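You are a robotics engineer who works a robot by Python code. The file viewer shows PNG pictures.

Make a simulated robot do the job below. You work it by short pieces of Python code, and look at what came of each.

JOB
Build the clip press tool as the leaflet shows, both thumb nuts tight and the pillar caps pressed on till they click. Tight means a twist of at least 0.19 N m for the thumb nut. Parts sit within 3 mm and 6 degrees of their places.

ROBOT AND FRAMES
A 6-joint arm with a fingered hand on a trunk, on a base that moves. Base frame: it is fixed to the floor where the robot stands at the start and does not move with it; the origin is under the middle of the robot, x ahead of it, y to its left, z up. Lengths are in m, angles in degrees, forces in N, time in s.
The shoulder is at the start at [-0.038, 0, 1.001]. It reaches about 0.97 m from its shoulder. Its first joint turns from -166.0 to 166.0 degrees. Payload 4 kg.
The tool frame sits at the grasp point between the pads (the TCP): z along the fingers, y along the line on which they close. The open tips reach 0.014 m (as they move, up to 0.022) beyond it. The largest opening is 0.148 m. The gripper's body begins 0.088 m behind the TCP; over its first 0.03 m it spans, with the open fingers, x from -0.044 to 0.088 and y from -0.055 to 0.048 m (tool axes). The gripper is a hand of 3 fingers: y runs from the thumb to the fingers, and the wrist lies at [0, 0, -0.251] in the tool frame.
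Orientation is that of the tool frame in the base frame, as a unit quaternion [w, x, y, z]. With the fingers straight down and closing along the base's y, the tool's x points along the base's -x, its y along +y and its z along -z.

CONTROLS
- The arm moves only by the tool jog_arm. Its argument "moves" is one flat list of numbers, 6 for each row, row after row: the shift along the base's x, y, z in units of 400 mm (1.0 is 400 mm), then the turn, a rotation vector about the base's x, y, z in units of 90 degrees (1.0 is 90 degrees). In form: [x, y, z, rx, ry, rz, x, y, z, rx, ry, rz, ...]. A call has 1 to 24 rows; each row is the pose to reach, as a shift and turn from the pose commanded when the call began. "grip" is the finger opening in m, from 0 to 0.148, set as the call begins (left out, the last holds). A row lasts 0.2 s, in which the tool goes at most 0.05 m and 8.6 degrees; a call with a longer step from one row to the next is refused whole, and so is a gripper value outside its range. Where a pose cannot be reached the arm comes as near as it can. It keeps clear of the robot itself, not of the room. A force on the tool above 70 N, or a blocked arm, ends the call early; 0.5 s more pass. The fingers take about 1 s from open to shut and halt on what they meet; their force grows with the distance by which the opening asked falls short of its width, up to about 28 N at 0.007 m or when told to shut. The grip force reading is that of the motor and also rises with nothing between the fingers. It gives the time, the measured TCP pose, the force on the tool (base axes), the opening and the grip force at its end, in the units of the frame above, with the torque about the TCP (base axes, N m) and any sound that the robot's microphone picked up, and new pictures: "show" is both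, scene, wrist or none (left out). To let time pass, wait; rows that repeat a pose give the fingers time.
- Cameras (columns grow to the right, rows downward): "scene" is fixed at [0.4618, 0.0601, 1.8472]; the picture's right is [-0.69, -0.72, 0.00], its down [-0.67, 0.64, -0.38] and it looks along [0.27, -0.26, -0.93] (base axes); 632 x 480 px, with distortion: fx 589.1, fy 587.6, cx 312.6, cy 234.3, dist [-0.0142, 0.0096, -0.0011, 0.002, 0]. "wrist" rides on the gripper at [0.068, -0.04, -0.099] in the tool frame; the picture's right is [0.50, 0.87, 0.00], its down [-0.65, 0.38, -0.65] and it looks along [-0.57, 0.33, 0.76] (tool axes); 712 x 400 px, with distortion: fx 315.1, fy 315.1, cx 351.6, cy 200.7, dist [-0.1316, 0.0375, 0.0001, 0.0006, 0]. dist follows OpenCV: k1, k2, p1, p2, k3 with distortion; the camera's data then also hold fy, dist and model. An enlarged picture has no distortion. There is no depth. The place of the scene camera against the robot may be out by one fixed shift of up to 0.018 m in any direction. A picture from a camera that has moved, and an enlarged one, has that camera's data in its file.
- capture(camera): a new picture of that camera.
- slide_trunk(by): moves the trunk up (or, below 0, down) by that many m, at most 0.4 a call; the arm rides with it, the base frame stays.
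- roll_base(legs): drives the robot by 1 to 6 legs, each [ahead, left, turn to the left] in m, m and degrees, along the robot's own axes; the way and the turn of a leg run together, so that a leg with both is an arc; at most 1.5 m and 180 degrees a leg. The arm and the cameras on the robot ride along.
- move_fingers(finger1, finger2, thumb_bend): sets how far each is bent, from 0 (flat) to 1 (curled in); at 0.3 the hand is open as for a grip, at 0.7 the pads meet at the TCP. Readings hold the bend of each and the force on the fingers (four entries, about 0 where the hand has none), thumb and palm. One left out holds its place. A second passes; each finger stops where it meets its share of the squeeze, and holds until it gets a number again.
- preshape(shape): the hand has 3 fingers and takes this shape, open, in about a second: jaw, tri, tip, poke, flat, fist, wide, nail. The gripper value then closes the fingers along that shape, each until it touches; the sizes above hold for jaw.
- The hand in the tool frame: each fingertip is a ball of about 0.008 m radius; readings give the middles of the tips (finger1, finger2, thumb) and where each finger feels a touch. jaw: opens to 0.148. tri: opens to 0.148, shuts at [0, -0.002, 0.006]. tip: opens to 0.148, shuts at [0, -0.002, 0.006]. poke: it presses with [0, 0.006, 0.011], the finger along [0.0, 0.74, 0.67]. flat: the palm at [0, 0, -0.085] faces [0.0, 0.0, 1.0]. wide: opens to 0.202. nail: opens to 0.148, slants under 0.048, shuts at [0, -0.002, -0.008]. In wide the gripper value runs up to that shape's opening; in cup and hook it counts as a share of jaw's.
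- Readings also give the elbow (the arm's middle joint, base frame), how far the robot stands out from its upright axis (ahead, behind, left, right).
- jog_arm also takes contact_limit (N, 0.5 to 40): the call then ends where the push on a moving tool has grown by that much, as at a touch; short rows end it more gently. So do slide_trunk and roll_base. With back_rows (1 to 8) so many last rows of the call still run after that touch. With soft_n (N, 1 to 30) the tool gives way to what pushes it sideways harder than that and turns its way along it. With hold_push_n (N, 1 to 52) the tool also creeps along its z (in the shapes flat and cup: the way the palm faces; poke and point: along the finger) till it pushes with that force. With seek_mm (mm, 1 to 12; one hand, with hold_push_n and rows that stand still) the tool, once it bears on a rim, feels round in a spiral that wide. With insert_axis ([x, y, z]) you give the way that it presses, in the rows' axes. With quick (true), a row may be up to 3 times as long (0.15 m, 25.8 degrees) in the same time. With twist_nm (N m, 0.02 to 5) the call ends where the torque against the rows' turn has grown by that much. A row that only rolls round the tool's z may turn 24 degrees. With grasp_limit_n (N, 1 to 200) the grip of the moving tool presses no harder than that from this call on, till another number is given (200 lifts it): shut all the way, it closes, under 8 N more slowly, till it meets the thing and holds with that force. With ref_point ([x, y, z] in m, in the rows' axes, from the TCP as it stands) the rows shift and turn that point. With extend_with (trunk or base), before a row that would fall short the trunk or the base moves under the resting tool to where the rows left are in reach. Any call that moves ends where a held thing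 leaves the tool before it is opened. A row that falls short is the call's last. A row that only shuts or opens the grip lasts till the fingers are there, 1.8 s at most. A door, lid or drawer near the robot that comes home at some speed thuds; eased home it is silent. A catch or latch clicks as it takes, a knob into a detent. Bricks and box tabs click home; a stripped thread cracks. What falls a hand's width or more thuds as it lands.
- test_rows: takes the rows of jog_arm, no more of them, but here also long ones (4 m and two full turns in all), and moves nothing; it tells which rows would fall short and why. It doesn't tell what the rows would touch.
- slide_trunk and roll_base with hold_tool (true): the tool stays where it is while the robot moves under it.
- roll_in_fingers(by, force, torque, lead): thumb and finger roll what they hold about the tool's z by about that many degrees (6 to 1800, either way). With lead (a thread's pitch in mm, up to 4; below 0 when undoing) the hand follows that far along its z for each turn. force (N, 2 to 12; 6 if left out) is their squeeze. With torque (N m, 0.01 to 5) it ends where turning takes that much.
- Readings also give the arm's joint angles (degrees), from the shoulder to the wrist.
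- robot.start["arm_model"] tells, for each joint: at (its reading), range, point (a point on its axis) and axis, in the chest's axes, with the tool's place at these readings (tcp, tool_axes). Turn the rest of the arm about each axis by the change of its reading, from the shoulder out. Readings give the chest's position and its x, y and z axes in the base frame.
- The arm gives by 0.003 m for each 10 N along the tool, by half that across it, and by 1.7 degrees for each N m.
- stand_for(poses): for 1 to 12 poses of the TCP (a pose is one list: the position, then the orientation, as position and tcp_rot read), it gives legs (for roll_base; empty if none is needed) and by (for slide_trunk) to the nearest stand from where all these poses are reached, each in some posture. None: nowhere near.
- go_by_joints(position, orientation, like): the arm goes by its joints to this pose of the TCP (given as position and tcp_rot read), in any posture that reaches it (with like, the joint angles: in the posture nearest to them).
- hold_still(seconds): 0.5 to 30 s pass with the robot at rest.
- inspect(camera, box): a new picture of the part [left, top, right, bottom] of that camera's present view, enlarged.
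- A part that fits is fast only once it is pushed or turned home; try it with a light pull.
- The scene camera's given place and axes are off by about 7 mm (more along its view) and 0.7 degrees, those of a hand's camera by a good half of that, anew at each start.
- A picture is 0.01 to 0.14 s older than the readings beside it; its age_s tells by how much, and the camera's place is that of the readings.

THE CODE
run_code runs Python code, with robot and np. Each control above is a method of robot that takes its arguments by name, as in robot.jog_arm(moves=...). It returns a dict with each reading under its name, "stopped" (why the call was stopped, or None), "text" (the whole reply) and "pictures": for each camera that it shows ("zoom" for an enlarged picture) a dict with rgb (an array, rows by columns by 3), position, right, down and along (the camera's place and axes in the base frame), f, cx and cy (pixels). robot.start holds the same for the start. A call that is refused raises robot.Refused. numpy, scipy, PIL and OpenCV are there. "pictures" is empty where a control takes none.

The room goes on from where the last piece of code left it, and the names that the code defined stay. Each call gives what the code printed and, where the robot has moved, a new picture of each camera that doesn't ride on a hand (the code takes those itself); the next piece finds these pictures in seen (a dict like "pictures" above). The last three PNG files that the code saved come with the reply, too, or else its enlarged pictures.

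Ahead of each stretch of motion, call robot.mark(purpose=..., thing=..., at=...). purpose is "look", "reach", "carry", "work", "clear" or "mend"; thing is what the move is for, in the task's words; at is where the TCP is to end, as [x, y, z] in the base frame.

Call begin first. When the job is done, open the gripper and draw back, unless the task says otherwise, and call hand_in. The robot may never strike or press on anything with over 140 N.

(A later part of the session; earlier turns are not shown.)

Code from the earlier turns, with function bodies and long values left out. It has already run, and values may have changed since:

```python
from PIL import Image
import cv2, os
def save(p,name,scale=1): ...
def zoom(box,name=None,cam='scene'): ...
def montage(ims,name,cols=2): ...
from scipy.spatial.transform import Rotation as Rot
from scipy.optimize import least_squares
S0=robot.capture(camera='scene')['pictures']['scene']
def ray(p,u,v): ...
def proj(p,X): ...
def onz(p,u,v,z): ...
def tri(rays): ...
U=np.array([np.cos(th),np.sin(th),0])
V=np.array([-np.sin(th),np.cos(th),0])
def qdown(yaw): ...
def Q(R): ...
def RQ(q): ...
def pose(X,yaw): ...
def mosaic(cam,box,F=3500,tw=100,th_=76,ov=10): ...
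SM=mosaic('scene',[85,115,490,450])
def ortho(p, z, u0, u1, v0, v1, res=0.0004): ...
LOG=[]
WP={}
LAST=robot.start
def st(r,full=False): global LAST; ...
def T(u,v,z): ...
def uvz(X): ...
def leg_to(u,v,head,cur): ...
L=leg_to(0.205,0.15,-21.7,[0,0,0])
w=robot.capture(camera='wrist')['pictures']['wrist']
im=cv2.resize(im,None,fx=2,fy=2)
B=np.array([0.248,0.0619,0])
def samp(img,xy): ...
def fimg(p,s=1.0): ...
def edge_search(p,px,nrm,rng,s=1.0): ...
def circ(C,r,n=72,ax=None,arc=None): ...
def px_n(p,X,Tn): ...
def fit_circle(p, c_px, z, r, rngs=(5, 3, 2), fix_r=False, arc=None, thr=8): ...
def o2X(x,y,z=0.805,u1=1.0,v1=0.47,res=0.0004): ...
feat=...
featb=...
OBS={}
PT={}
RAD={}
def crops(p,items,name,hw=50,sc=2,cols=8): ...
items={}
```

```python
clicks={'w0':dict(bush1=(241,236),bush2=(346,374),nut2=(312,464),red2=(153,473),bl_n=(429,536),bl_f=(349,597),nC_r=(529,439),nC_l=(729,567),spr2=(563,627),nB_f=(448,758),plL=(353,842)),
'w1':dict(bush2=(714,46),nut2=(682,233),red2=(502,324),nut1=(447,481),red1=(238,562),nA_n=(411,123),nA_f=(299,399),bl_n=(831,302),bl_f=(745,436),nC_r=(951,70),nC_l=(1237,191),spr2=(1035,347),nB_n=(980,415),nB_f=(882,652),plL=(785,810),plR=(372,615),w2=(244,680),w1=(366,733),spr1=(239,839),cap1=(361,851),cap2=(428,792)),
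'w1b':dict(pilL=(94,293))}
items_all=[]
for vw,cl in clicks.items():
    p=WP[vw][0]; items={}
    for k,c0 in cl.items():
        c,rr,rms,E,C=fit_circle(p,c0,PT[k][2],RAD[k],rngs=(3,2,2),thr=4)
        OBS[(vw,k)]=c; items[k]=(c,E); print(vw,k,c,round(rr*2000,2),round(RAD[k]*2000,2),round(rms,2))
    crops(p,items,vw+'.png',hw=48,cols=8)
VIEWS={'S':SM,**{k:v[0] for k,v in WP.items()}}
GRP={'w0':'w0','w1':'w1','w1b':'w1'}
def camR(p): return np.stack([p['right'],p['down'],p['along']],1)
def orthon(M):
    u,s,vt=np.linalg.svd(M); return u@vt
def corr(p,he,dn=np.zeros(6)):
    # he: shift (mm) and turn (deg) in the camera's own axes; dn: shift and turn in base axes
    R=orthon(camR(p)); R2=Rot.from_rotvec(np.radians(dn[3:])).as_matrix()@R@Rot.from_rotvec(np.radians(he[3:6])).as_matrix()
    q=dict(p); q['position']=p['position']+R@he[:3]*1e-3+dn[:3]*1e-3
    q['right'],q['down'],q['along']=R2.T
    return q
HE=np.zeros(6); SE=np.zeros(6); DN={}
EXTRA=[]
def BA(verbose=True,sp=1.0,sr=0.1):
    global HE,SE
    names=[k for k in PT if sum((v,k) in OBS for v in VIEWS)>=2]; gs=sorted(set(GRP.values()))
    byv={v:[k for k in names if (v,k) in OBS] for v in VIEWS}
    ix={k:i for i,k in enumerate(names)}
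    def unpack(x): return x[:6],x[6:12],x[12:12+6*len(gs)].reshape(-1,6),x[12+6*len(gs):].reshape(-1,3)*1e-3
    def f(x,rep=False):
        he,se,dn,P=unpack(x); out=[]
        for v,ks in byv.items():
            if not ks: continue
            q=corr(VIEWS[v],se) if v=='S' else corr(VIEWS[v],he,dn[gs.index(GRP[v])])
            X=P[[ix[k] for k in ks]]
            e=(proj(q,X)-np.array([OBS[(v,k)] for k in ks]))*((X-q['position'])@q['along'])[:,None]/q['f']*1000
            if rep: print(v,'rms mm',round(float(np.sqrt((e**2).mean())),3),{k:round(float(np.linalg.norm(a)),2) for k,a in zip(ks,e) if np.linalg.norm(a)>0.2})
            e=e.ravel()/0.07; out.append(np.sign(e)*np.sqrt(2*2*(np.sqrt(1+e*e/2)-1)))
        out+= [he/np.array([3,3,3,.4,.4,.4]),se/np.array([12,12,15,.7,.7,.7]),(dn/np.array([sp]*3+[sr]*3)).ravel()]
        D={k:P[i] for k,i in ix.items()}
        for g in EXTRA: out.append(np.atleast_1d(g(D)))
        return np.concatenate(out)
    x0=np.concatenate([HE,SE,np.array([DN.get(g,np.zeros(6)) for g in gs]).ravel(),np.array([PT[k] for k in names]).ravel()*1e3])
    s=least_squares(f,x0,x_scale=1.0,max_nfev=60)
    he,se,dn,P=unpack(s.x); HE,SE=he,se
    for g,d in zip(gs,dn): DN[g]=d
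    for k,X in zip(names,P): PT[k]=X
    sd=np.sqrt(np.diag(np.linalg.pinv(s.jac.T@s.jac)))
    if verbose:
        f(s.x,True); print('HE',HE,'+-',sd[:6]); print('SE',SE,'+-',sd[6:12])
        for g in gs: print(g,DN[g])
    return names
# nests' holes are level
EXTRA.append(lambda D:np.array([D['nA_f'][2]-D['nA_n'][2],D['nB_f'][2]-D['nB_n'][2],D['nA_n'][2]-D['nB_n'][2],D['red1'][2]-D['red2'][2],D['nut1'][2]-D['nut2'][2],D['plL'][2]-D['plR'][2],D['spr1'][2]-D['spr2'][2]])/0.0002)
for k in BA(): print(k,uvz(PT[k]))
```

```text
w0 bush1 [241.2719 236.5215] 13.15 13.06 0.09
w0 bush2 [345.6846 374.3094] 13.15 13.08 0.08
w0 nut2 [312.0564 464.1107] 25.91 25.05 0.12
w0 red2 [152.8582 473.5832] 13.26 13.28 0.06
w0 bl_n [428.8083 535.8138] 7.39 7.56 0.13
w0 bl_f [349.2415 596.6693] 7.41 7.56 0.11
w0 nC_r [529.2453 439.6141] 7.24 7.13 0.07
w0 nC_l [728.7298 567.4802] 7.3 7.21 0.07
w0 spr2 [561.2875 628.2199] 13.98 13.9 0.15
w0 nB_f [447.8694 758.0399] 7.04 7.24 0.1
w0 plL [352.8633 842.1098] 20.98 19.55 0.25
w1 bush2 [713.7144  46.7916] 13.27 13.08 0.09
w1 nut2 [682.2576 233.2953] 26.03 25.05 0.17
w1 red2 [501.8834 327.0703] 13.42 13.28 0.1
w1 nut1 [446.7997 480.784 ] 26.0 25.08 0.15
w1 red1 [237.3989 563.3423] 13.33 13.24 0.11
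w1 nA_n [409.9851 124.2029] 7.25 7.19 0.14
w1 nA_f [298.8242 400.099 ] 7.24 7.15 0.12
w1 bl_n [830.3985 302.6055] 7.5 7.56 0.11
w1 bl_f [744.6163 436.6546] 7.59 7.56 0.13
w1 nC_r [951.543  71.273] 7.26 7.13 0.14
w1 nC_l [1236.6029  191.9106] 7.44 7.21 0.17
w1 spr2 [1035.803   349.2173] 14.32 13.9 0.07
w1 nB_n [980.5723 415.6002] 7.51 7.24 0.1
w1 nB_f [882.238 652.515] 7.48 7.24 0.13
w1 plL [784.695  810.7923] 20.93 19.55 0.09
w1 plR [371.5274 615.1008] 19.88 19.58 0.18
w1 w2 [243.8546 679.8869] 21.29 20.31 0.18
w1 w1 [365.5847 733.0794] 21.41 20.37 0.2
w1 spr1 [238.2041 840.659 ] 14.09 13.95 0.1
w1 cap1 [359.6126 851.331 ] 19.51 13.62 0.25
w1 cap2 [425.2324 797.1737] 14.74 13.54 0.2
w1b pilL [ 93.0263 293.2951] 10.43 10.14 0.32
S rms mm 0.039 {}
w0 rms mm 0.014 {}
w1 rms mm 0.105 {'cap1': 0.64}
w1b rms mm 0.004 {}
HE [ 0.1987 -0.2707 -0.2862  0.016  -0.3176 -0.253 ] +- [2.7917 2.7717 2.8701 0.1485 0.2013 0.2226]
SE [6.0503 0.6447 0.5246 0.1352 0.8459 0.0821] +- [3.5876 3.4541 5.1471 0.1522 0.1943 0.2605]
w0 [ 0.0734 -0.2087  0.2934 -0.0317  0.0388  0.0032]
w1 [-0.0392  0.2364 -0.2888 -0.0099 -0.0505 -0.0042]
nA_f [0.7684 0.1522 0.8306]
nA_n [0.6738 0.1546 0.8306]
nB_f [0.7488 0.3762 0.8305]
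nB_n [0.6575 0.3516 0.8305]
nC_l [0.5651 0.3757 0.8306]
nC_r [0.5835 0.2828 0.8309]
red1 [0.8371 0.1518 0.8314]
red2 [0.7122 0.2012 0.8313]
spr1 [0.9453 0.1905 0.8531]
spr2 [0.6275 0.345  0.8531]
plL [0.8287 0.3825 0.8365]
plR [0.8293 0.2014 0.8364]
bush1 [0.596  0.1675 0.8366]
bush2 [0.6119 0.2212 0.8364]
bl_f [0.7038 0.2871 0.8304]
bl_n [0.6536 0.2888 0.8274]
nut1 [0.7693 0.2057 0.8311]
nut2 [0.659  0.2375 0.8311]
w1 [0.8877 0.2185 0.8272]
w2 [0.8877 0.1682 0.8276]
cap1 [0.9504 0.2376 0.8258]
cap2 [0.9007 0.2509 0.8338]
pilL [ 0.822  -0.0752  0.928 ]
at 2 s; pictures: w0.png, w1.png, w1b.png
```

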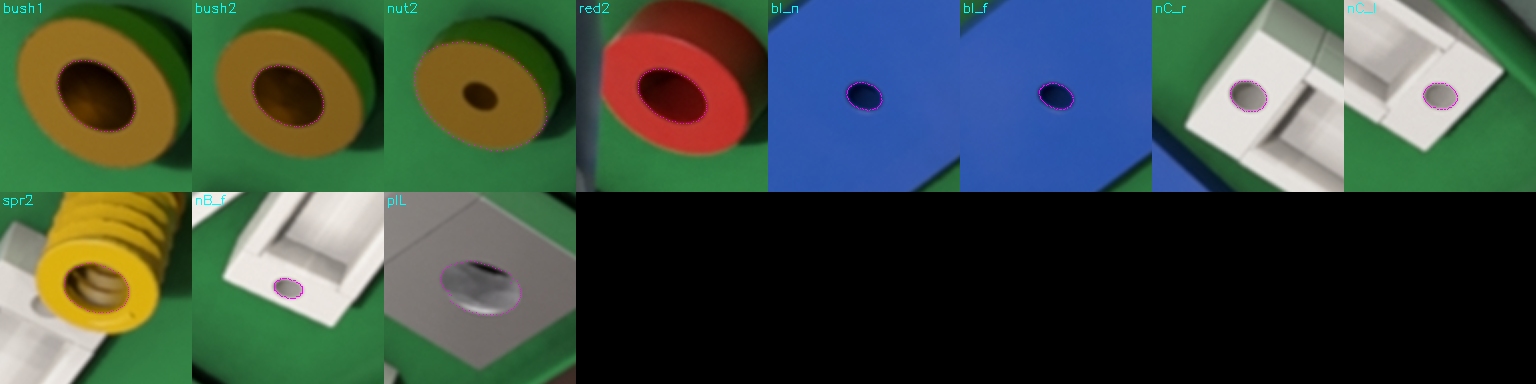

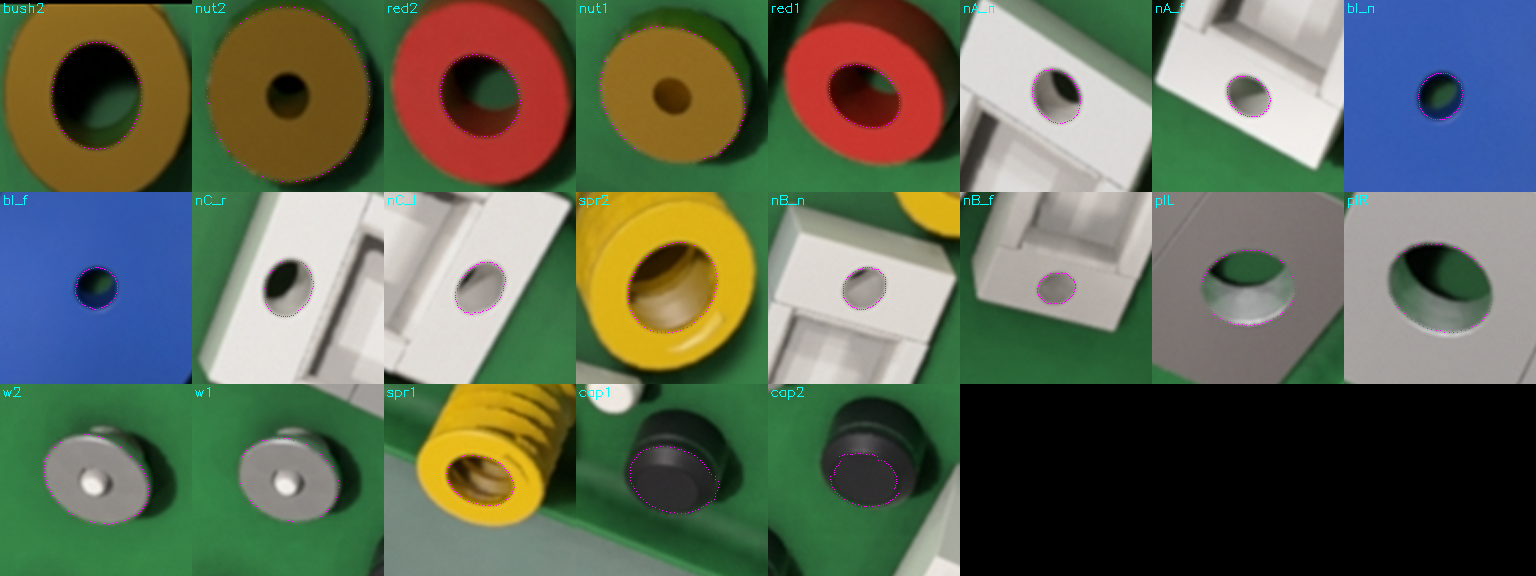

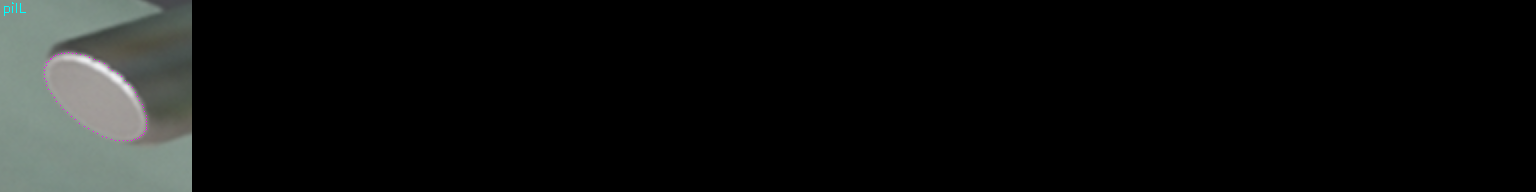

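```python
for k in ['cap1','cap2']: OBS.pop(('w1',k))
SC=corr(SM,SE)
for uv in [(160,446),(541,287),(68,146)]: print(uvz(onz(corr(S0,SE),*uv,0.815)))
z=zoom([230,340,500,480]); zc=corr(z,SE)
im=cv2.resize(z['rgb'],None,fx=2,fy=2)
for zz,c in [(0.05,(255,0,0)),(0.3,(0,0,255))]:
    for rad in [0.2,0.26]:
        a=np.linspace(0,2*np.pi,200); X=B+np.stack([rad*np.cos(a),rad*np.sin(a),zz+0*a],1)
        cv2.polylines(im,[(2*proj(zc,X)).astype(np.int32)],False,c,1)
cv2.polylines(im,[(2*proj(zc,np.array([T(0.534,-0.3,0),T(0.534,0.42,0)]))).astype(np.int32)],False,(0,255,0),1)
Image.fromarray(im).save('b.png')
print(z['f'],z['cx'],z['cy'])
for u in [0.86,0.88,0.90,0.92,0.94]:
    for v in [0.0,0.1,0.2]:
        X=T(u,v,0.83)
        r=robot.stand_for(poses=[pose(X,-21.7),pose(T(0.6,0.15,0.83),-21.7)])
        print(u,v,r['legs'],r['by'])
```

```text
[0.5343 0.4253 0.815 ]
[ 0.5306 -0.3006  0.815 ]
[1.1518 0.4269 0.815 ]
1374.8 194.0 -103.6
0.86 0.0 [[0.0, -0.075, 0.0]] 0.1
0.86 0.1 [] 0.1
0.86 0.2 [] 0.1
0.88 0.0 [[0.0, 0.0, 90.0]] 0.0
0.88 0.1 [[0.0, 0.0, 90.0]] 0.0
0.88 0.2 [[0.525, 0.6, 0.0]] 0.1
0.9 0.0 None None
0.9 0.1 [[0.525, 0.6, 0.0]] 0.1
0.9 0.2 [[0.525, 0.6, 0.0]] 0.1
0.92 0.0 None None
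0.92 0.1 [[0.525, 0.6, 0.0], [0.0, 0.0, 30.0]] 0.0
0.92 0.2 [[0.525, 0.6, 0.0]] 0.1
0.94 0.0 None None
0.94 0.1 [[0.525, 0.6, 0.0], [0.0, 0.0, 30.0]] 0.0
0.94 0.2 [[0.525, 0.6, 0.0]] 0.1
at 2 s; pictures: scene, b.png
```

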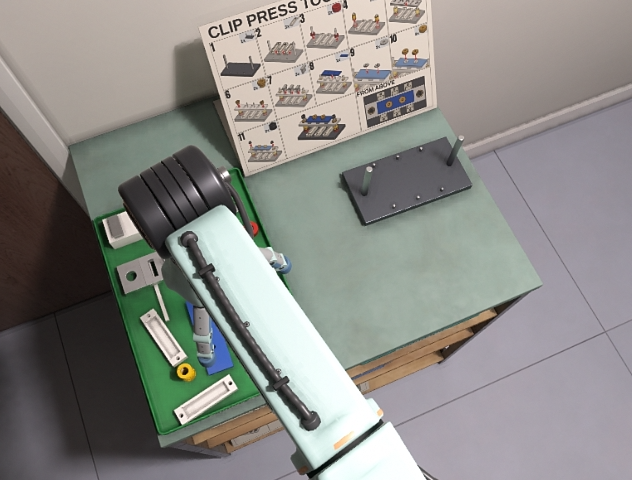

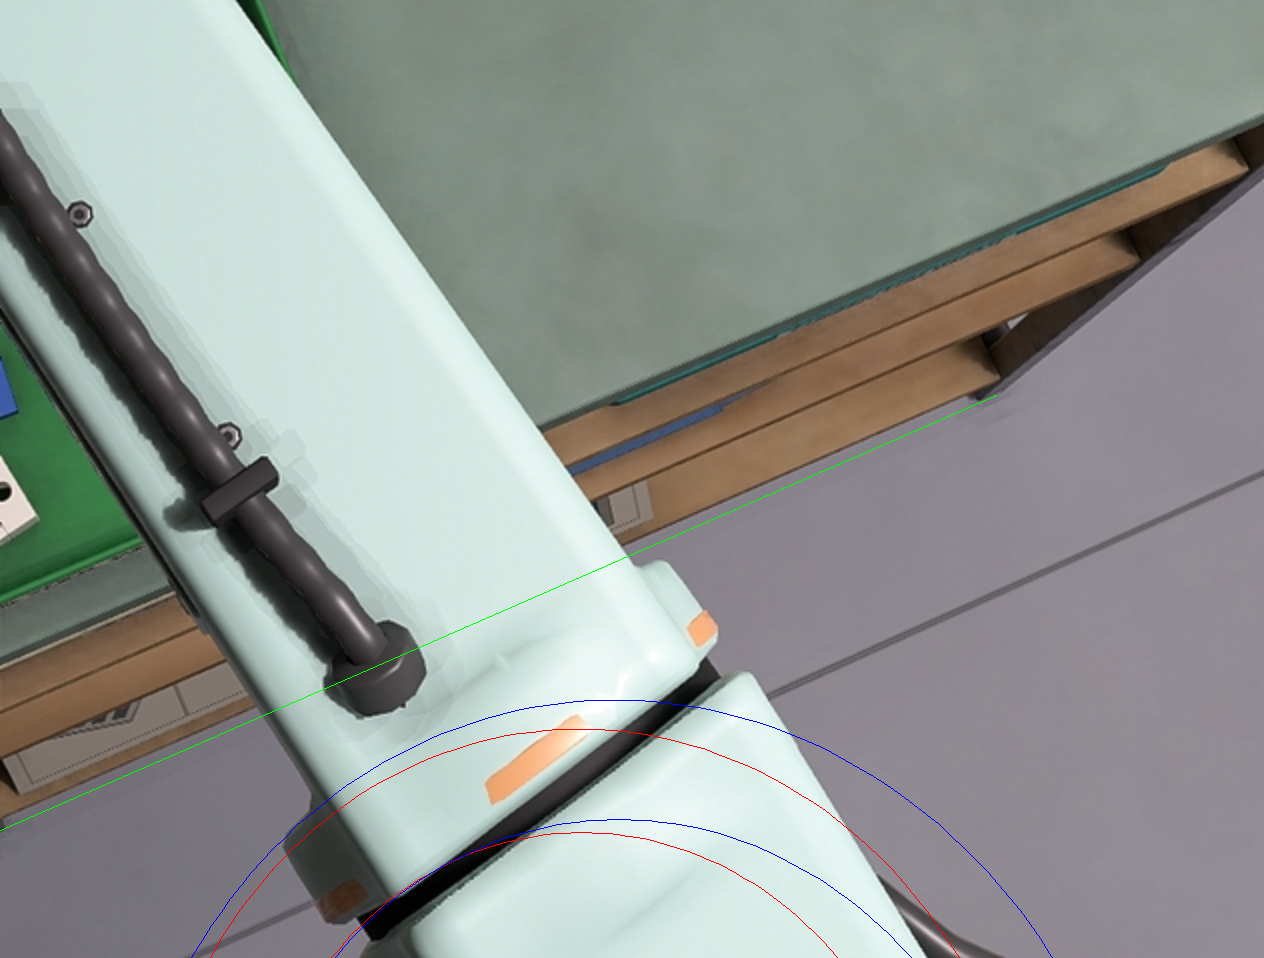

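```python
robot.mark(purpose='reach',thing='parts tray',at=[float(a) for a in T(0.69,0.234,1.153)])
r=st(robot.slide_trunk(by=0.15,hold_tool=True),True)
w=robot.capture(camera='wrist')['pictures']['wrist']; print(w['position'],w['along'])
```

```text
t: 5.1
position: [0.6741, -0.0147, 1.1514]
tcp_rot: [0.0, 0.185, 0.983, 0.0]
contact_force: [0.2, 0.0, 0.9]
ft_torque: [-0.02, -0.04, -0.02]
gripper_width: 0.1476
grasp_force: 0.0
shape: jaw
bend: [0.3, 0.3, 0.3]
finger forces: [0.0, 0.1, 0.1, 0.0, 0.0, 0.0]
fingertips: [[0.0711, 0.0413, 0.0059], [-0.0704, 0.0413, 0.0065], [-0.0002, -0.0828, 0.0059]]
joint angles: [-11.3, 6.7, 0.0, 102.0, -1.2, 65.8, -78.2]
elbow: [0.3487, 0.038, 1.5112]
trunk travel left (down, up): [-0.3, 0.017]
robot x, y, heading: [0.2484, 0.0619, -21.5]
stands out: [0.507, 0.26, 0.364, 0.26]
chest position: [0.2058, 0.0793, 1.1551]
chest axes: [[0.9262, -0.3637, -0.099], [0.3655, 0.9308, 0.0], [0.0922, -0.0362, 0.9951]]
[ 0.5956 -0.0265  1.2508] [ 0.6469  0.0982 -0.7562]
at 5 s; pictures: scene
```

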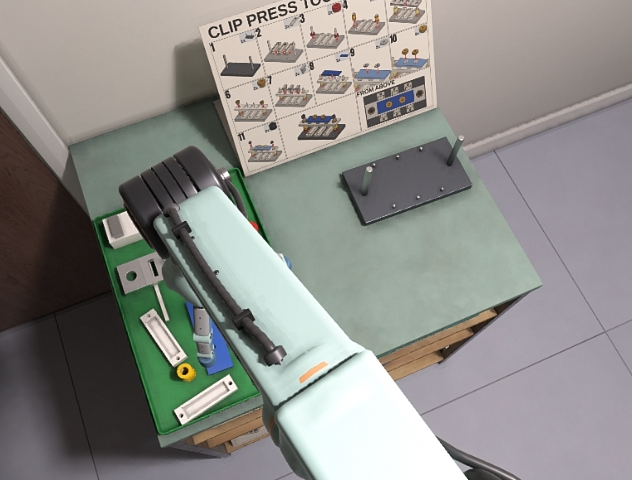

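```python
L=leg_to(0.259,0.12,-21.5,LAST['robot x, y, heading']); print(L)
robot.mark(purpose='reach',thing='parts tray',at=[float(a) for a in T(0.683,0.205,1.152)])
r=st(robot.roll_base(legs=[L]),True)
b=r['robot x, y, heading']; print(uvz(np.array([b[0],b[1],0])))
w=robot.capture(camera='wrist')['pictures']['wrist']; save(w,'a.png',1.5); print(w['position'],w['along'])
```

```text
[0.05098800230069363, -0.029536561974010875, 0.0]
t: 6.6
position: [0.7116, -0.0611, 1.1532]
tcp_rot: [-0.001, 0.186, 0.983, -0.001]
contact_force: [0.0, -0.4, 0.1]
ft_torque: [-0.02, 0.0, 0.02]
gripper_width: 0.1476
grasp_force: 0.0
shape: jaw
bend: [0.3, 0.3, 0.3]
finger forces: [0.0, 0.0, 0.0, 0.1, 0.1, 0.0]
fingertips: [[0.0711, 0.0413, 0.0059], [-0.0704, 0.0413, 0.0065], [-0.0002, -0.0828, 0.0059]]
joint angles: [-11.3, 6.7, 0.0, 101.9, -1.2, 65.9, -78.2]
elbow: [0.388, -0.007, 1.512]
trunk travel left (down, up): [-0.3, 0.017]
robot x, y, heading: [0.2862, 0.0171, -21.7]
stands out: [0.507, 0.26, 0.364, 0.26]
chest position: [0.2437, 0.0339, 1.1552]
chest axes: [[0.9256, -0.3653, -0.0989], [0.367, 0.9302, -0.0003], [0.092, -0.036, 0.9951]]
[0.2596 0.1217 0.    ]
[ 0.6322 -0.0721  1.252 ] [ 0.6472  0.097  -0.7561]
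at 7 s; pictures: scene, a.png
```

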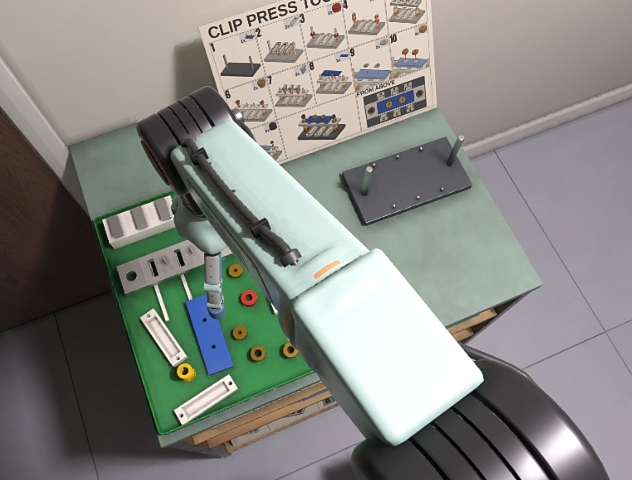

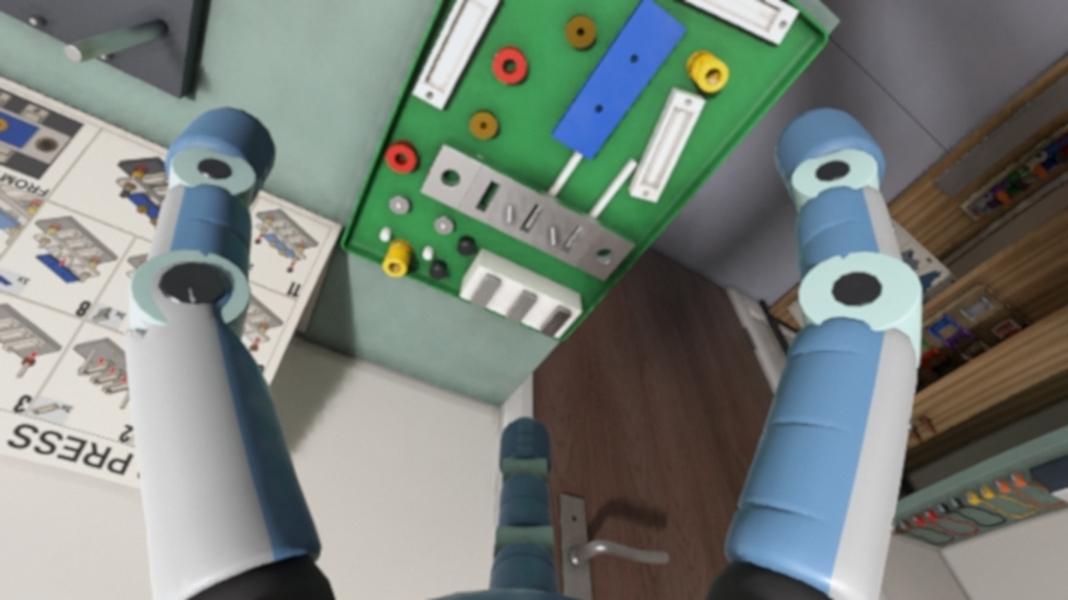

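```python
def wview(name,box=(0,0,712,400),F=1260):
    p=mosaic('wrist',list(box),F=F,tw=178,th_=100); WP[name]=(p,LAST); VIEWS[name]=p; GRP[name]=name
    return p
def WC(name): return corr(VIEWS[name],HE,DN.get(GRP[name],np.zeros(6)))
def inside(p,px,m=15):
    h,w=p['rgb'].shape[:2]
    return m<px[0]<w-m and m<px[1]<h-m and p['rgb'][int(px[1]),int(px[0])].sum()>0
def show(p,name,maxw=1400,marks=None,box=None):
    im=p['rgb'].copy()
    if marks:
        for k,X in marks.items():
            px=proj(p,X)
            if len(px)==1:
                cv2.drawMarker(im,tuple(px[0].astype(int).tolist()),(255,0,255),0,14,2); cv2.putText(im,k,tuple((px[0]+6).astype(int).tolist()),0,0.8,(255,0,255),2)
            else: cv2.polylines(im,[np.round(px*16).astype(np.int32)],True,(255,0,255),1,cv2.LINE_AA,4)
    if box is not None: im=im[max(0,int(box[1])):int(box[3]),max(0,int(box[0])):int(box[2])]
    s=min(1,maxw/im.shape[1]); 
    Image.fromarray(cv2.resize(im,None,fx=s,fy=s,interpolation=cv2.INTER_AREA)).save(name); return s
def autofit(name,keys=None,out='fit.png',rng0=8,tol=0.06,shift=None):
    q=WC(name); fimg(q); items={}; sh=np.zeros(2) if shift is None else np.array(shift,float)
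    for k in (keys or PT):
        if (PT[k]-q['position'])@q['along']<0.03: continue
        c0=proj(q,PT[k])[0]+sh
        if not inside(q,c0): continue
        rp=RAD[k]*q['f']/((PT[k]-q['position'])@q['along'])
        c,rr,rms,E,C=fit_circle(q,c0,PT[k][2],RAD[k],rngs=(min(rng0,0.6*rp),min(4,0.4*rp),2,2),thr=4)
        ok=abs(rr/RAD[k]-1)<tol and rms<0.3
        print(k,'ok' if ok else 'BAD',c-c0+sh,round(rr*2000,2),round(RAD[k]*2000,2),round(rms,2))
        if ok: OBS[(name,k)]=c
        items[k]=(c,E)
    if items:
        hw=int(min(150,max(40,1.3*max(abs(E-c).max() for c,E in items.values()))))
        crops(q,items,out,hw=hw,sc=2 if hw<70 else 1,cols=8)
def refresh_scene():
    global SC
    SC=corr(SM,SE); fimg(SM); SC['_f1.0']=SM['_f1.0']
    for k in PT:
        if ('S',k) not in OBS: continue
        if sum((v,k) in OBS for v in VIEWS)<2:
            z=ZG(k); PT[k]=onz(SC,*OBS[('S',k)],z)
        c,rr,rms,E,C=fit_circle(SC,OBS[('S',k)],PT[k][2],RAD[k]*(0.975 if k not in RDONE else 1),rngs=(2,2)); RAD[k]=rr; RDONE.add(k)
RDONE=set()
def ZG(k): return {'pil':PT['pilL'][2],'pin':PT['pilL'][2]-0.0895,'cap':PT['red1'][2]+0.003}[k[:3]]
refresh_scene()
print({k:round(v*2000,2) for k,v in RAD.items()})
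p=wview('w2')
autofit('w2',[k for k in PT if k[:3]!='cap'])
def toolpose(r): return np.array(r['position']),RQ(r['tcp_rot']).as_matrix()
def tips(r):
    P,R=toolpose(r); return P+np.array(r['fingertips'])@R.T
def sphere_outline(q,C,rad):
    d=C-q['position']; D=np.linalg.norm(d); d/=D; e1=np.cross(d,[0,0,1.]); e1/=np.linalg.norm(e1); e2=np.cross(d,e1)
    return circ(C-d*rad*rad/D,rad*np.sqrt(1-rad*rad/D/D),ax=(e1,e2))[0]
q=WC('w2'); show(q,'a.png',marks={str(i):sphere_outline(q,t,0.008) for i,t in enumerate(tips(LAST))},maxw=1700)
```

```text
{'nA_f': np.float64(6.97), 'nA_n': np.float64(7.02), 'nB_f': np.float64(7.03), 'nB_n': np.float64(7.03), 'nC_l': np.float64(7.0), 'nC_r': np.float64(6.95), 'red1': np.float64(12.88), 'red2': np.float64(12.92), 'spr1': np.float64(13.56), 'spr2': np.float64(13.49), 'plL': np.float64(18.91), 'plR': np.float64(19.01), 'bush1': np.float64(12.71), 'bush2': np.float64(12.72), 'bl_f': np.float64(7.32), 'bl_n': np.float64(7.34), 'nut1': np.float64(24.46), 'nut2': np.float64(24.43), 'w1': np.float64(19.78), 'w2': np.float64(19.74), 'cap1': np.float64(13.24), 'cap2': np.float64(13.18), 'pilL': np.float64(9.94), 'pilR': np.float64(9.83), 'pin1f': np.float64(4.11), 'pin2f': np.float64(4.08), 'pin3f': np.float64(4.12), 'pin1n': np.float64(3.92), 'pin2n': np.float64(3.92), 'pin3n': np.float64(3.93)}
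nA_f ok [5.561  0.7946] 6.87 6.97 0.11
nB_f ok [5.2708 0.3861] 7.14 7.03 0.12
nB_n ok [6.0116 0.3255] 7.1 7.03 0.13
nC_l ok [ 6.9749 -0.463 ] 6.95 7.0 0.19
red1 ok [5.008  0.9077] 12.61 12.88 0.11
red2 ok [5.7091 0.6624] 12.68 12.92 0.1
spr1 ok [4.7163 0.9193] 13.3 13.56 0.08
spr2 ok [6.3504 0.3892] 13.4 13.49 0.08
plL ok [4.5587 0.8003] 19.47 18.91 0.11
plR ok [5.0369 0.5854] 18.74 19.01 0.17
bl_f ok [5.5203 0.5813] 7.04 7.32 0.14
bl_n ok [5.9836 0.3171] 7.06 7.34 0.11
nut1 ok [5.422  0.6684] 24.64 24.46 0.2
nut2 ok [6.0953 0.4053] 24.62 24.43 0.16
w1 ok [4.8658 0.96  ] 20.15 19.78 0.13
w2 ok [4.8668 0.8103] 20.1 19.74 0.18
pilL BAD [8.3311 0.9998] 9.76 9.94 0.33
pin1f BAD [2.8196 0.3518] 4.68 4.11 0.15
pin2f BAD [3.7155 1.6032] 4.42 4.08 0.25
at 7 s; pictures: a.png
```

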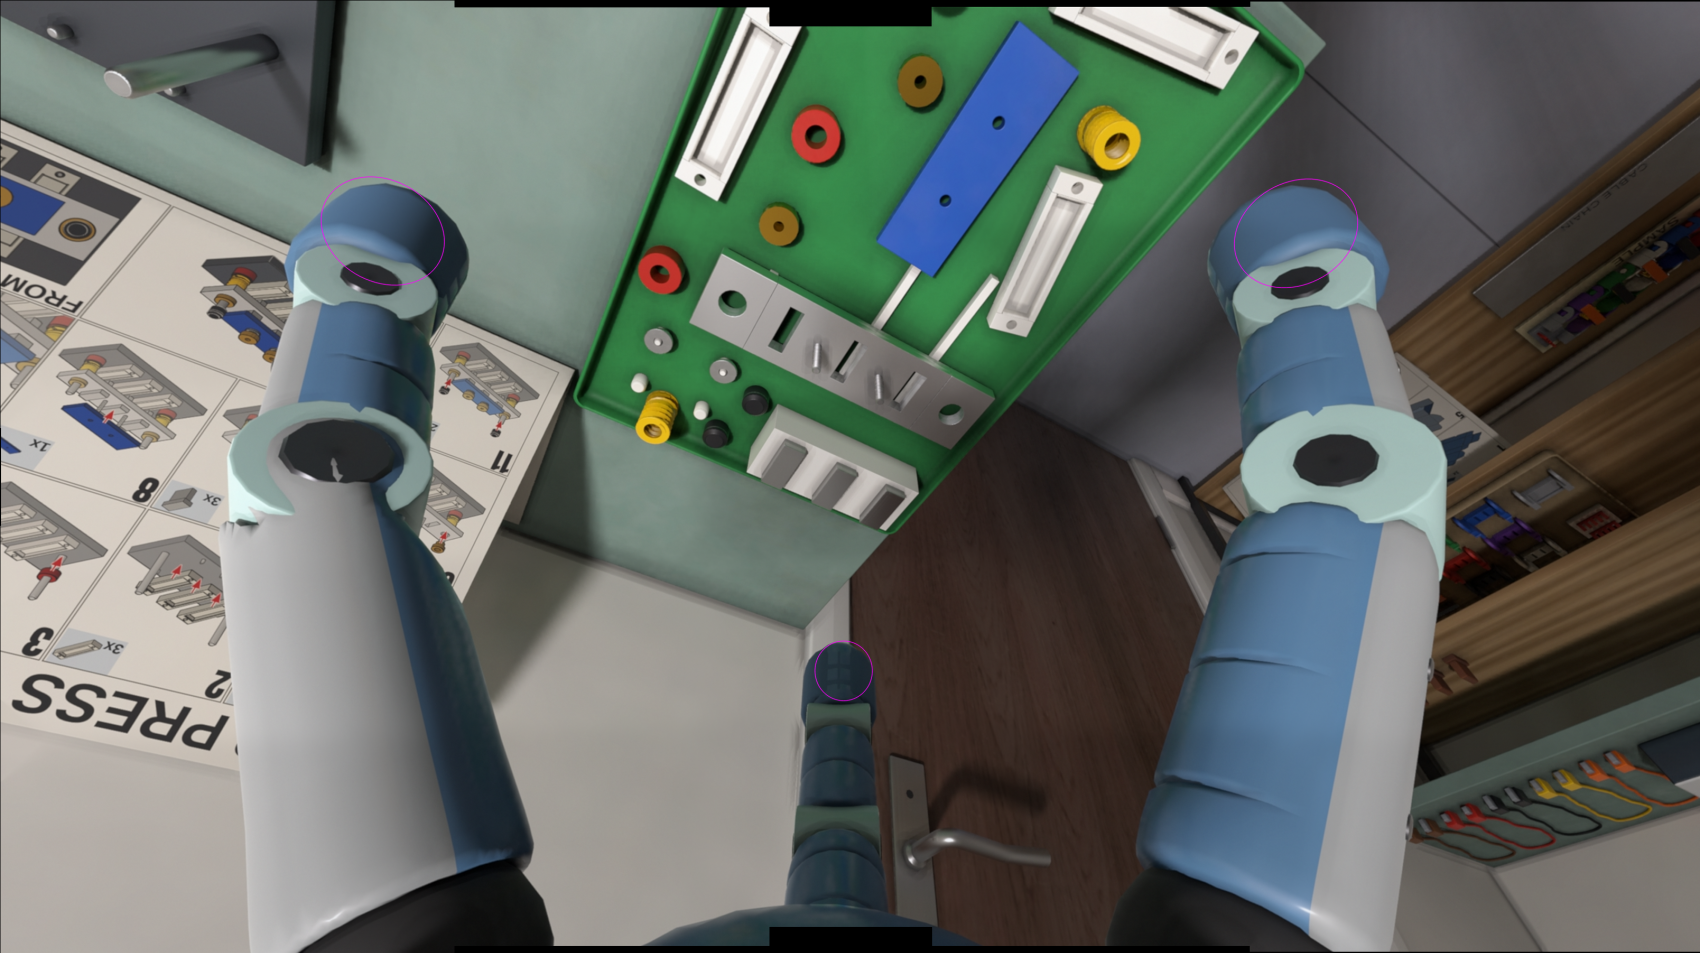

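```python
BA(); refresh_scene()
def sp(x,y,u1=1.0,v1=0.47,res=0.0004): return proj(SM,o2X(x,y,u1=u1,v1=v1,res=res))[0]
def vert(top,bot,ztop):
    X=onz(SC,*top,ztop); o,d=ray(SC,*bot); t=(X@U-o@U)/(d@U); return uvz(X),round((ztop-(o+t*d)[2])*1000,2)
zn=PT['nA_n'][2]
print('nestA',vert(sp(720,871-500,0.74,0.29,0.00016),sp(720,894-500,0.74,0.29,0.00016),zn))
print('plate',vert(sp(400,452),sp(400,464),PT['plL'][2]))
W1=WC('w1'); W0c=WC('w0')
def t2(a,b,c=None):
    rs=[ray(SC,*a),ray(W1,*b)]+([ray(W0c,*c)] if c else [])
    X,e=tri(rs); return uvz(X),np.round(np.array(e)*1000,2)
print('batten end',t2(sp(379,1239-688,0.83,0.43,0.00016),(843,567)))
print('block NL',t2(sp(97,181),(733,951)),'NR',t2(sp(440,181),(468,835)),'FR',t2(sp(440,49),(417,911)))
print('block bottom NR',t2(sp(444,220),(472,790)))
print('stud1',t2(sp(310,345),(645,789)),'stud2',t2(sp(445,344),(523,734)))
print('peg',t2(sp(572,124),(330,804)),t2(sp(701,124),(214,755)))
print('washer pin',t2(sp(573,236),(364,736)))
print('rim corner FR',t2(sp(797,31),(103,786)),'NL',t2(sp(70,1105),(1362,214),(816,606)))
print('table corner',t2(sp(57,1156),(1412,164)))
W1b=WC('w1b'); sb=lambda x,y: sp(x,y,0.95,0.0,0.0003)
for a,b in [((126,564),(474,48)),((131,170),(466,405)),((110,582),(513,41))]:
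    X,e=tri([ray(SC,*sb(*a)),ray(W1b,*b)]); print('base',uvz(X),e)
montage([ortho(SC,0.8365,0.87,0.97,0.24,0.42,0.00018),ortho(W1,0.8365,0.87,0.97,0.24,0.42,0.00018)],'a.png',1)
montage([ortho(SC,0.829,0.53,0.62,0.25,0.43,0.00018),ortho(W1,0.829,0.53,0.62,0.25,0.43,0.00018),ortho(W0c,0.829,0.53,0.62,0.25,0.43,0.00018)],'b.png',1)
```

```text
S rms mm 0.034 {}
w0 rms mm 0.014 {}
w1 rms mm 0.029 {}
w1b rms mm 0.0 {}
w2 rms mm 0.023 {}
HE [-0.1514 -0.1478 -0.2438  0.0066 -0.2739 -0.3131] +- [2.7496 2.7693 2.8667 0.1292 0.1839 0.2003]
SE [6.0888 1.3747 1.3891 0.1656 0.8022 0.0047] +- [3.4301 3.2221 4.6147 0.1284 0.1719 0.2358]
w0 [ 0.1574 -0.1498  0.3323 -0.0245  0.0373  0.0167]
w1 [-0.2386  0.7845 -0.1678  0.0106 -0.0581  0.017 ]
w2 [ 0.1182 -0.6089 -0.1547 -0.0269  0.011  -0.0301]
nestA (array([0.6676, 0.1562, 0.8316]), np.float64(13.94))
plate (array([0.8001, 0.2865, 0.8374]), np.float64(11.92))
batten end (array([0.7292, 0.3457, 0.8248]), array([0.34, 0.34]))
block NL (array([0.8985, 0.4003, 0.8498]), array([0.16, 0.16])) NR (array([0.8979, 0.271 , 0.8498]), array([1.27, 1.27])) FR (array([0.9495, 0.2699, 0.8482]), array([0.29, 0.29]))
block bottom NR (array([0.8983, 0.2697, 0.8196]), array([0.2, 0.2]))
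stud1 (array([0.829 , 0.3185, 0.8651]), array([0.36, 0.36])) stud2 (array([0.8299, 0.2677, 0.8645]), array([0.11, 0.11]))
peg (array([0.9346, 0.2193, 0.8222]), array([0.03, 0.03])) (array([0.9349, 0.1687, 0.8217]), array([0.04, 0.04]))
washer pin (array([0.8865, 0.2191, 0.831 ]), array([0.08, 0.08]))
rim corner FR (array([0.9668, 0.1326, 0.8304]), array([1.08, 1.08])) NL (array([0.5501, 0.4156, 0.8285]), array([1.25, 1.12, 0.88]))
table corner (array([0.5318, 0.4251, 0.8119]), array([0.14, 0.14]))
base [ 0.7649 -0.0519  0.8315] [np.float64(2.4783651990262936e-05), np.float64(2.47836519901352e-05)]
base [ 0.88   -0.0539  0.8316] [np.float64(4.945671558330168e-05), np.float64(4.9456715583300164e-05)]
base [ 0.7651 -0.0514  0.8156] [np.float64(0.0001660265062552205), np.float64(0.00016602650625519887)]
at 7 s; pictures: a.png, b.png
```

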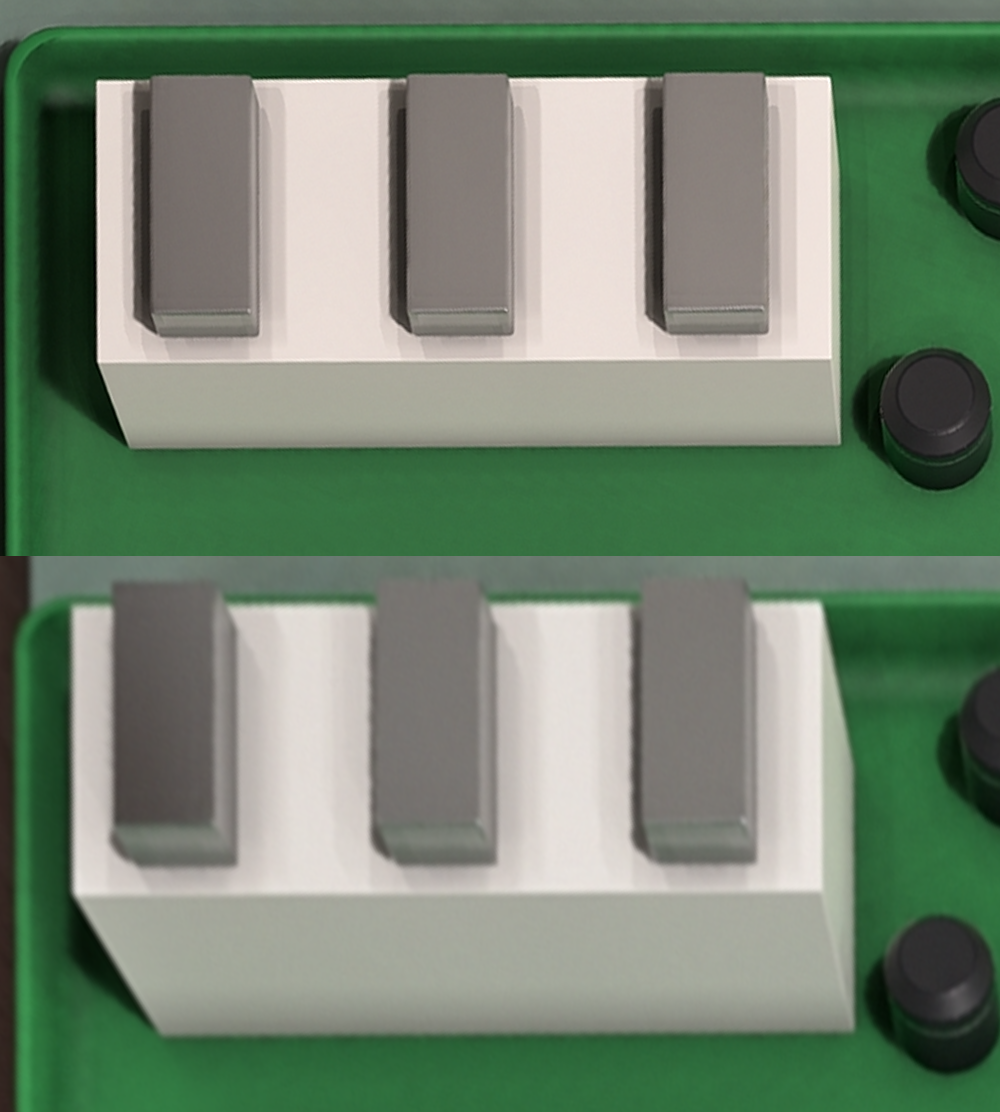

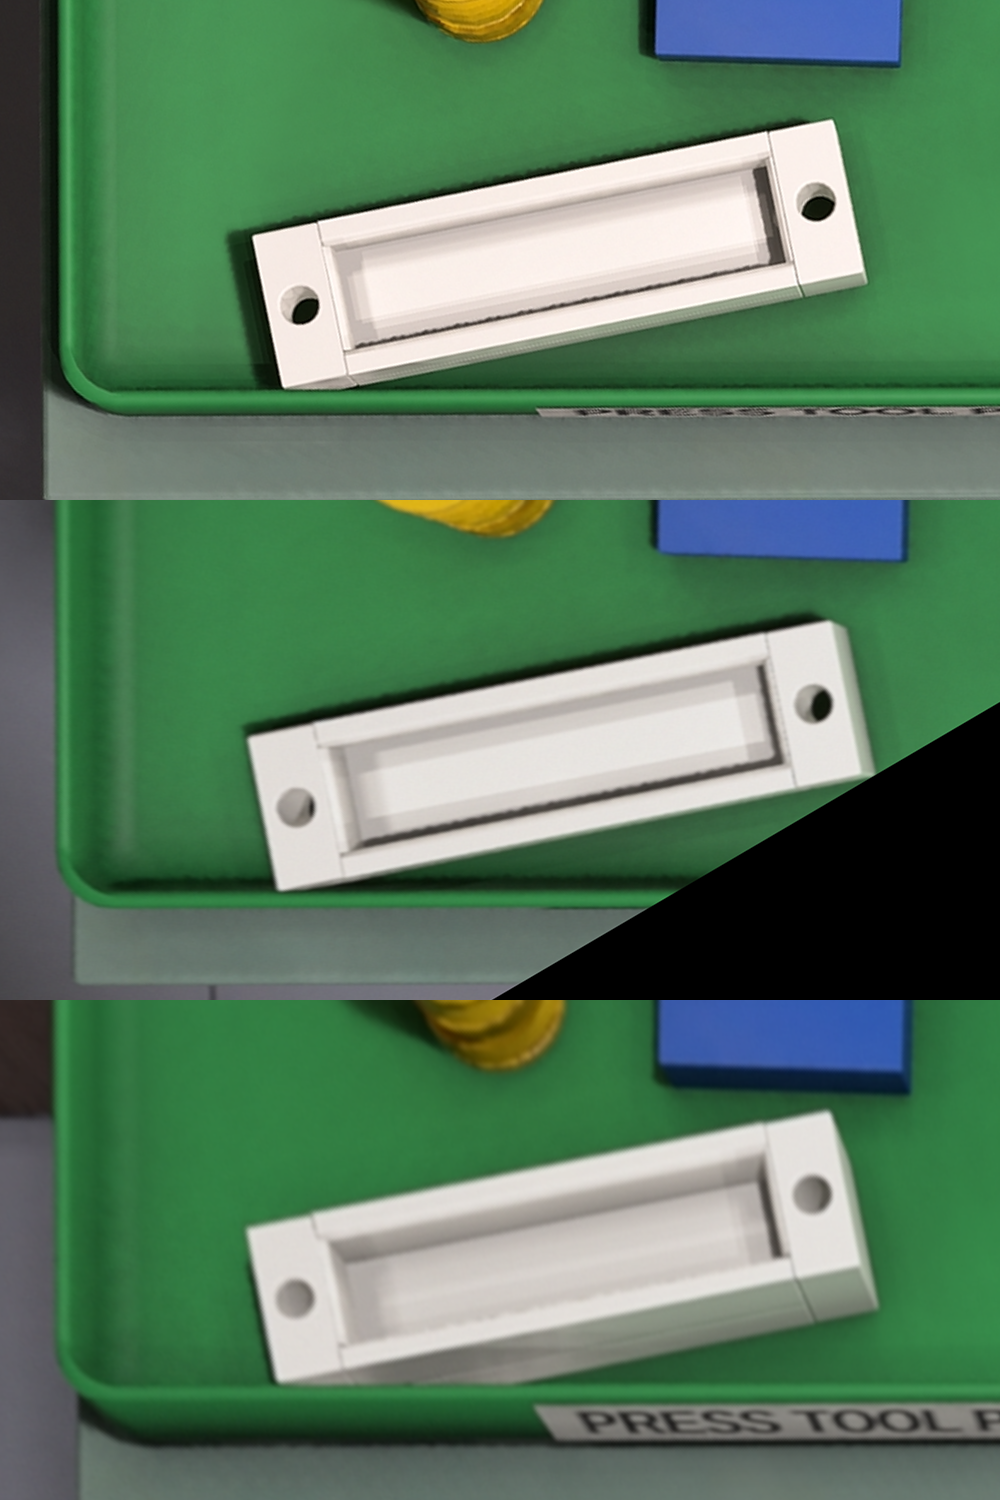

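```python
R0=Rot.from_matrix(np.array([[-1,0,0],[0,1,0],[0,0,-1.]]))
def Rpsi(psi): return Rot.from_euler('z',psi-21.7,degrees=True)*R0
def psi_tilt(R,near):
    y=R.as_matrix()[:,1]; psi=np.degrees(np.arctan2(-(y@U),y@V)); psi=near+(psi-near+180)%360-180
    return psi,(R*Rpsi(psi).inv()).as_rotvec(degrees=True)
class C_: pass
C=C_(); C.p=np.array(LAST['position']); C.psi,C.tilt=psi_tilt(RQ(LAST['tcp_rot']),0); C.tilt=np.zeros(3)
def Rc(psi,tilt): return Rot.from_rotvec(tilt,degrees=True)*Rpsi(psi)
def rounded(P,rad):
    out=[P[0]]
    for i in range(1,len(P)-1):
        a,b,c=P[i-1],P[i],P[i+1]; la,lc=np.linalg.norm(b-a),np.linalg.norm(c-b)
        r_=rad[i-1] if hasattr(rad,'__len__') else rad
        ra=min(r_,la*(1 if i==1 else .5)); rc=min(r_,lc*(1 if i==len(P)-2 else .5))
        p0=b+(a-b)/max(la,1e-9)*ra; p2=b+(c-b)/max(lc,1e-9)*rc
        for t in np.linspace(0,1,12): out.append((1-t)**2*p0+2*t*(1-t)*b+t*t*p2)
    out.append(P[-1]); return np.array(out)
def plan(wps,psi=None,tilt=None,step=0.04,astep=8.0,rad=0.04,turn=(0,1),nmin=2,ease=True):
    P=rounded([C.p]+[np.array(w,float) for w in wps],rad)
    s=np.r_[0,np.cumsum(np.linalg.norm(np.diff(P,axis=0),axis=1))]; Ltot=max(s[-1],1e-9)
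    psi=C.psi if psi is None else psi; tilt=C.tilt if tilt is None else np.array(tilt,float)
    g=np.linspace(0,1,400); pos=np.stack([np.interp(g*Ltot,s,P[:,i]) for i in range(3)],1)
    a=np.clip((g-turn[0])/(turn[1]-turn[0]),0,1)
    ang=abs(psi-C.psi)+np.linalg.norm(tilt-C.tilt)
    cost=np.r_[0,np.cumsum(np.maximum(np.diff(g)*Ltot/step,np.diff(a)*ang/astep))]+1e-9*g
    tot=cost[-1]
    if ease and tot>1.0:
        n=int(np.ceil(tot+1.4)); wt=np.ones(n); wt[0]=0.5; wt[-1]=0.3
        if n>3: wt[-2]=0.8
        cs=np.cumsum(wt)/wt.sum()*tot
    else:
        n=max(nmin,int(np.ceil(tot))); cs=np.arange(1,n+1)/n*tot
    gg=np.interp(cs,cost,g); gg[-1]=1
    return [(np.array([np.interp(x,g,pos[:,i]) for i in range(3)]),C.psi+(psi-C.psi)*np.interp(x,g,a),C.tilt+(tilt-C.tilt)*np.interp(x,g,a)) for x in gg]
def rows_of(pl):
    out=[]
    for p,ps,tl in pl:
        rv=(Rc(ps,tl)*Rc(C.psi,C.tilt).inv()).as_rotvec(degrees=True)
        if abs(ps-C.psi)>90 and rv[2]*(ps-C.psi)<0: rv=rv*(1-360/np.linalg.norm(rv))
        out+=list((p-C.p)/0.4)+list(rv/90)
    return [float(a) for a in out]
def run(pl,grip=None,test=True,quiet=False,**kw):
    for i in range(0,len(pl),24):
        seg=pl[i:i+24]; mv=rows_of(seg)
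        if test:
            t=robot.test_rows(moves=mv)['text']
            if not t.startswith('every row'): print('NOT RUN:',t); raise RuntimeError('reach')
        k=dict(kw)
        if grip is not None and i==0: k['grip']=float(grip)
        r=st(robot.jog_arm(moves=mv,**k))
        if r['stopped'] or 'hold_push_n' in kw or 'soft_n' in kw:
            print('   ',r['text'].split('\n')[0:2] if not r['stopped'] else r['stopped']); C.p=np.array(r['position'])-C.off
            if abs(seg[-1][1]-C.psi)>0.5: C.psi=psi_tilt(RQ(r['tcp_rot']),C.psi)[0]
            return r
        C.p,C.psi,C.tilt=seg[-1][0].copy(),seg[-1][1],seg[-1][2].copy()
    ps,tl=psi_tilt(RQ(r['tcp_rot']),C.psi)
    if not quiet: print('    read-cmd mm',uvz(np.array(r['position'])-C.p)*1000,'psi',round(ps,2),round(C.psi,2),'tilt',uvz(tl)[:2],'j',r['joint angles'],'chest z',r['chest position'][2])
    return r
C.off=np.zeros(3)
def move(wps,psi=None,grip=None,tilt=None,step=0.04,astep=8.0,rad=0.04,turn=(0,1),ease=True,nmin=2,**kw):
    return run(plan(wps,psi,tilt,step,astep,rad,turn,nmin,ease),grip,**kw)
def mark(purpose,thing,at): robot.mark(purpose=purpose,thing=thing,at=[float(a) for a in at])
Z=np.array([0,0,1.])
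def nest_frame(a,b):
    d=PT[a]-PT[b]; return (PT[a]+PT[b])/2,np.degrees(np.arctan2(d@V,d@U))
cA,angA=nest_frame('nA_f','nA_n'); print(uvz(cA),angA)
psi=-180+angA; Rm=Rpsi(psi).as_matrix()
tgt=cA+0.016*Rm[:,0]+(0.014+0.0053-0.0155)*Rm[:,1]; tgt[2]=0.895
mark('reach','nest by the right rim',tgt)
pl=plan([tgt+0.08*Z,tgt],psi,astep=8.4,rad=0.08); print(len(pl))
r=run(pl,grip=0.046)
print(r['fingertips'],r['bend'])
p=wview('w3'); q=WC('w3')
show(q,'a.png',marks={**{k:PT[k] for k in PT},**{str(i):sphere_outline(q,t,0.008) for i,t in enumerate(tips(LAST))}},maxw=1700)
```

```text
[0.7208 0.1541 0.8316] -1.3789244731220414
24
t 11.9 stop None | uvz [0.7367 0.1496 0.8957] F [-0.1, 0.4, 0.3] T [-0.01, -0.03, 0.0] w 0.0459 gf 0.1 
    read-cmd mm [-0.0439 -0.3053  0.7   ] psi -181.48 -181.38 tilt [-0.1329  0.0927] j [-3.1, 34.7, 0.0, 106.2, -0.7, 33.6, 95.3] chest z 1.1541
[[0.0267, 0.0147, 0.0065], [-0.0276, 0.0148, 0.0057], [-0.0002, -0.0312, 0.0063]] [0.58, 0.58, 0.57]
at 12 s; pictures: scene, a.png
```

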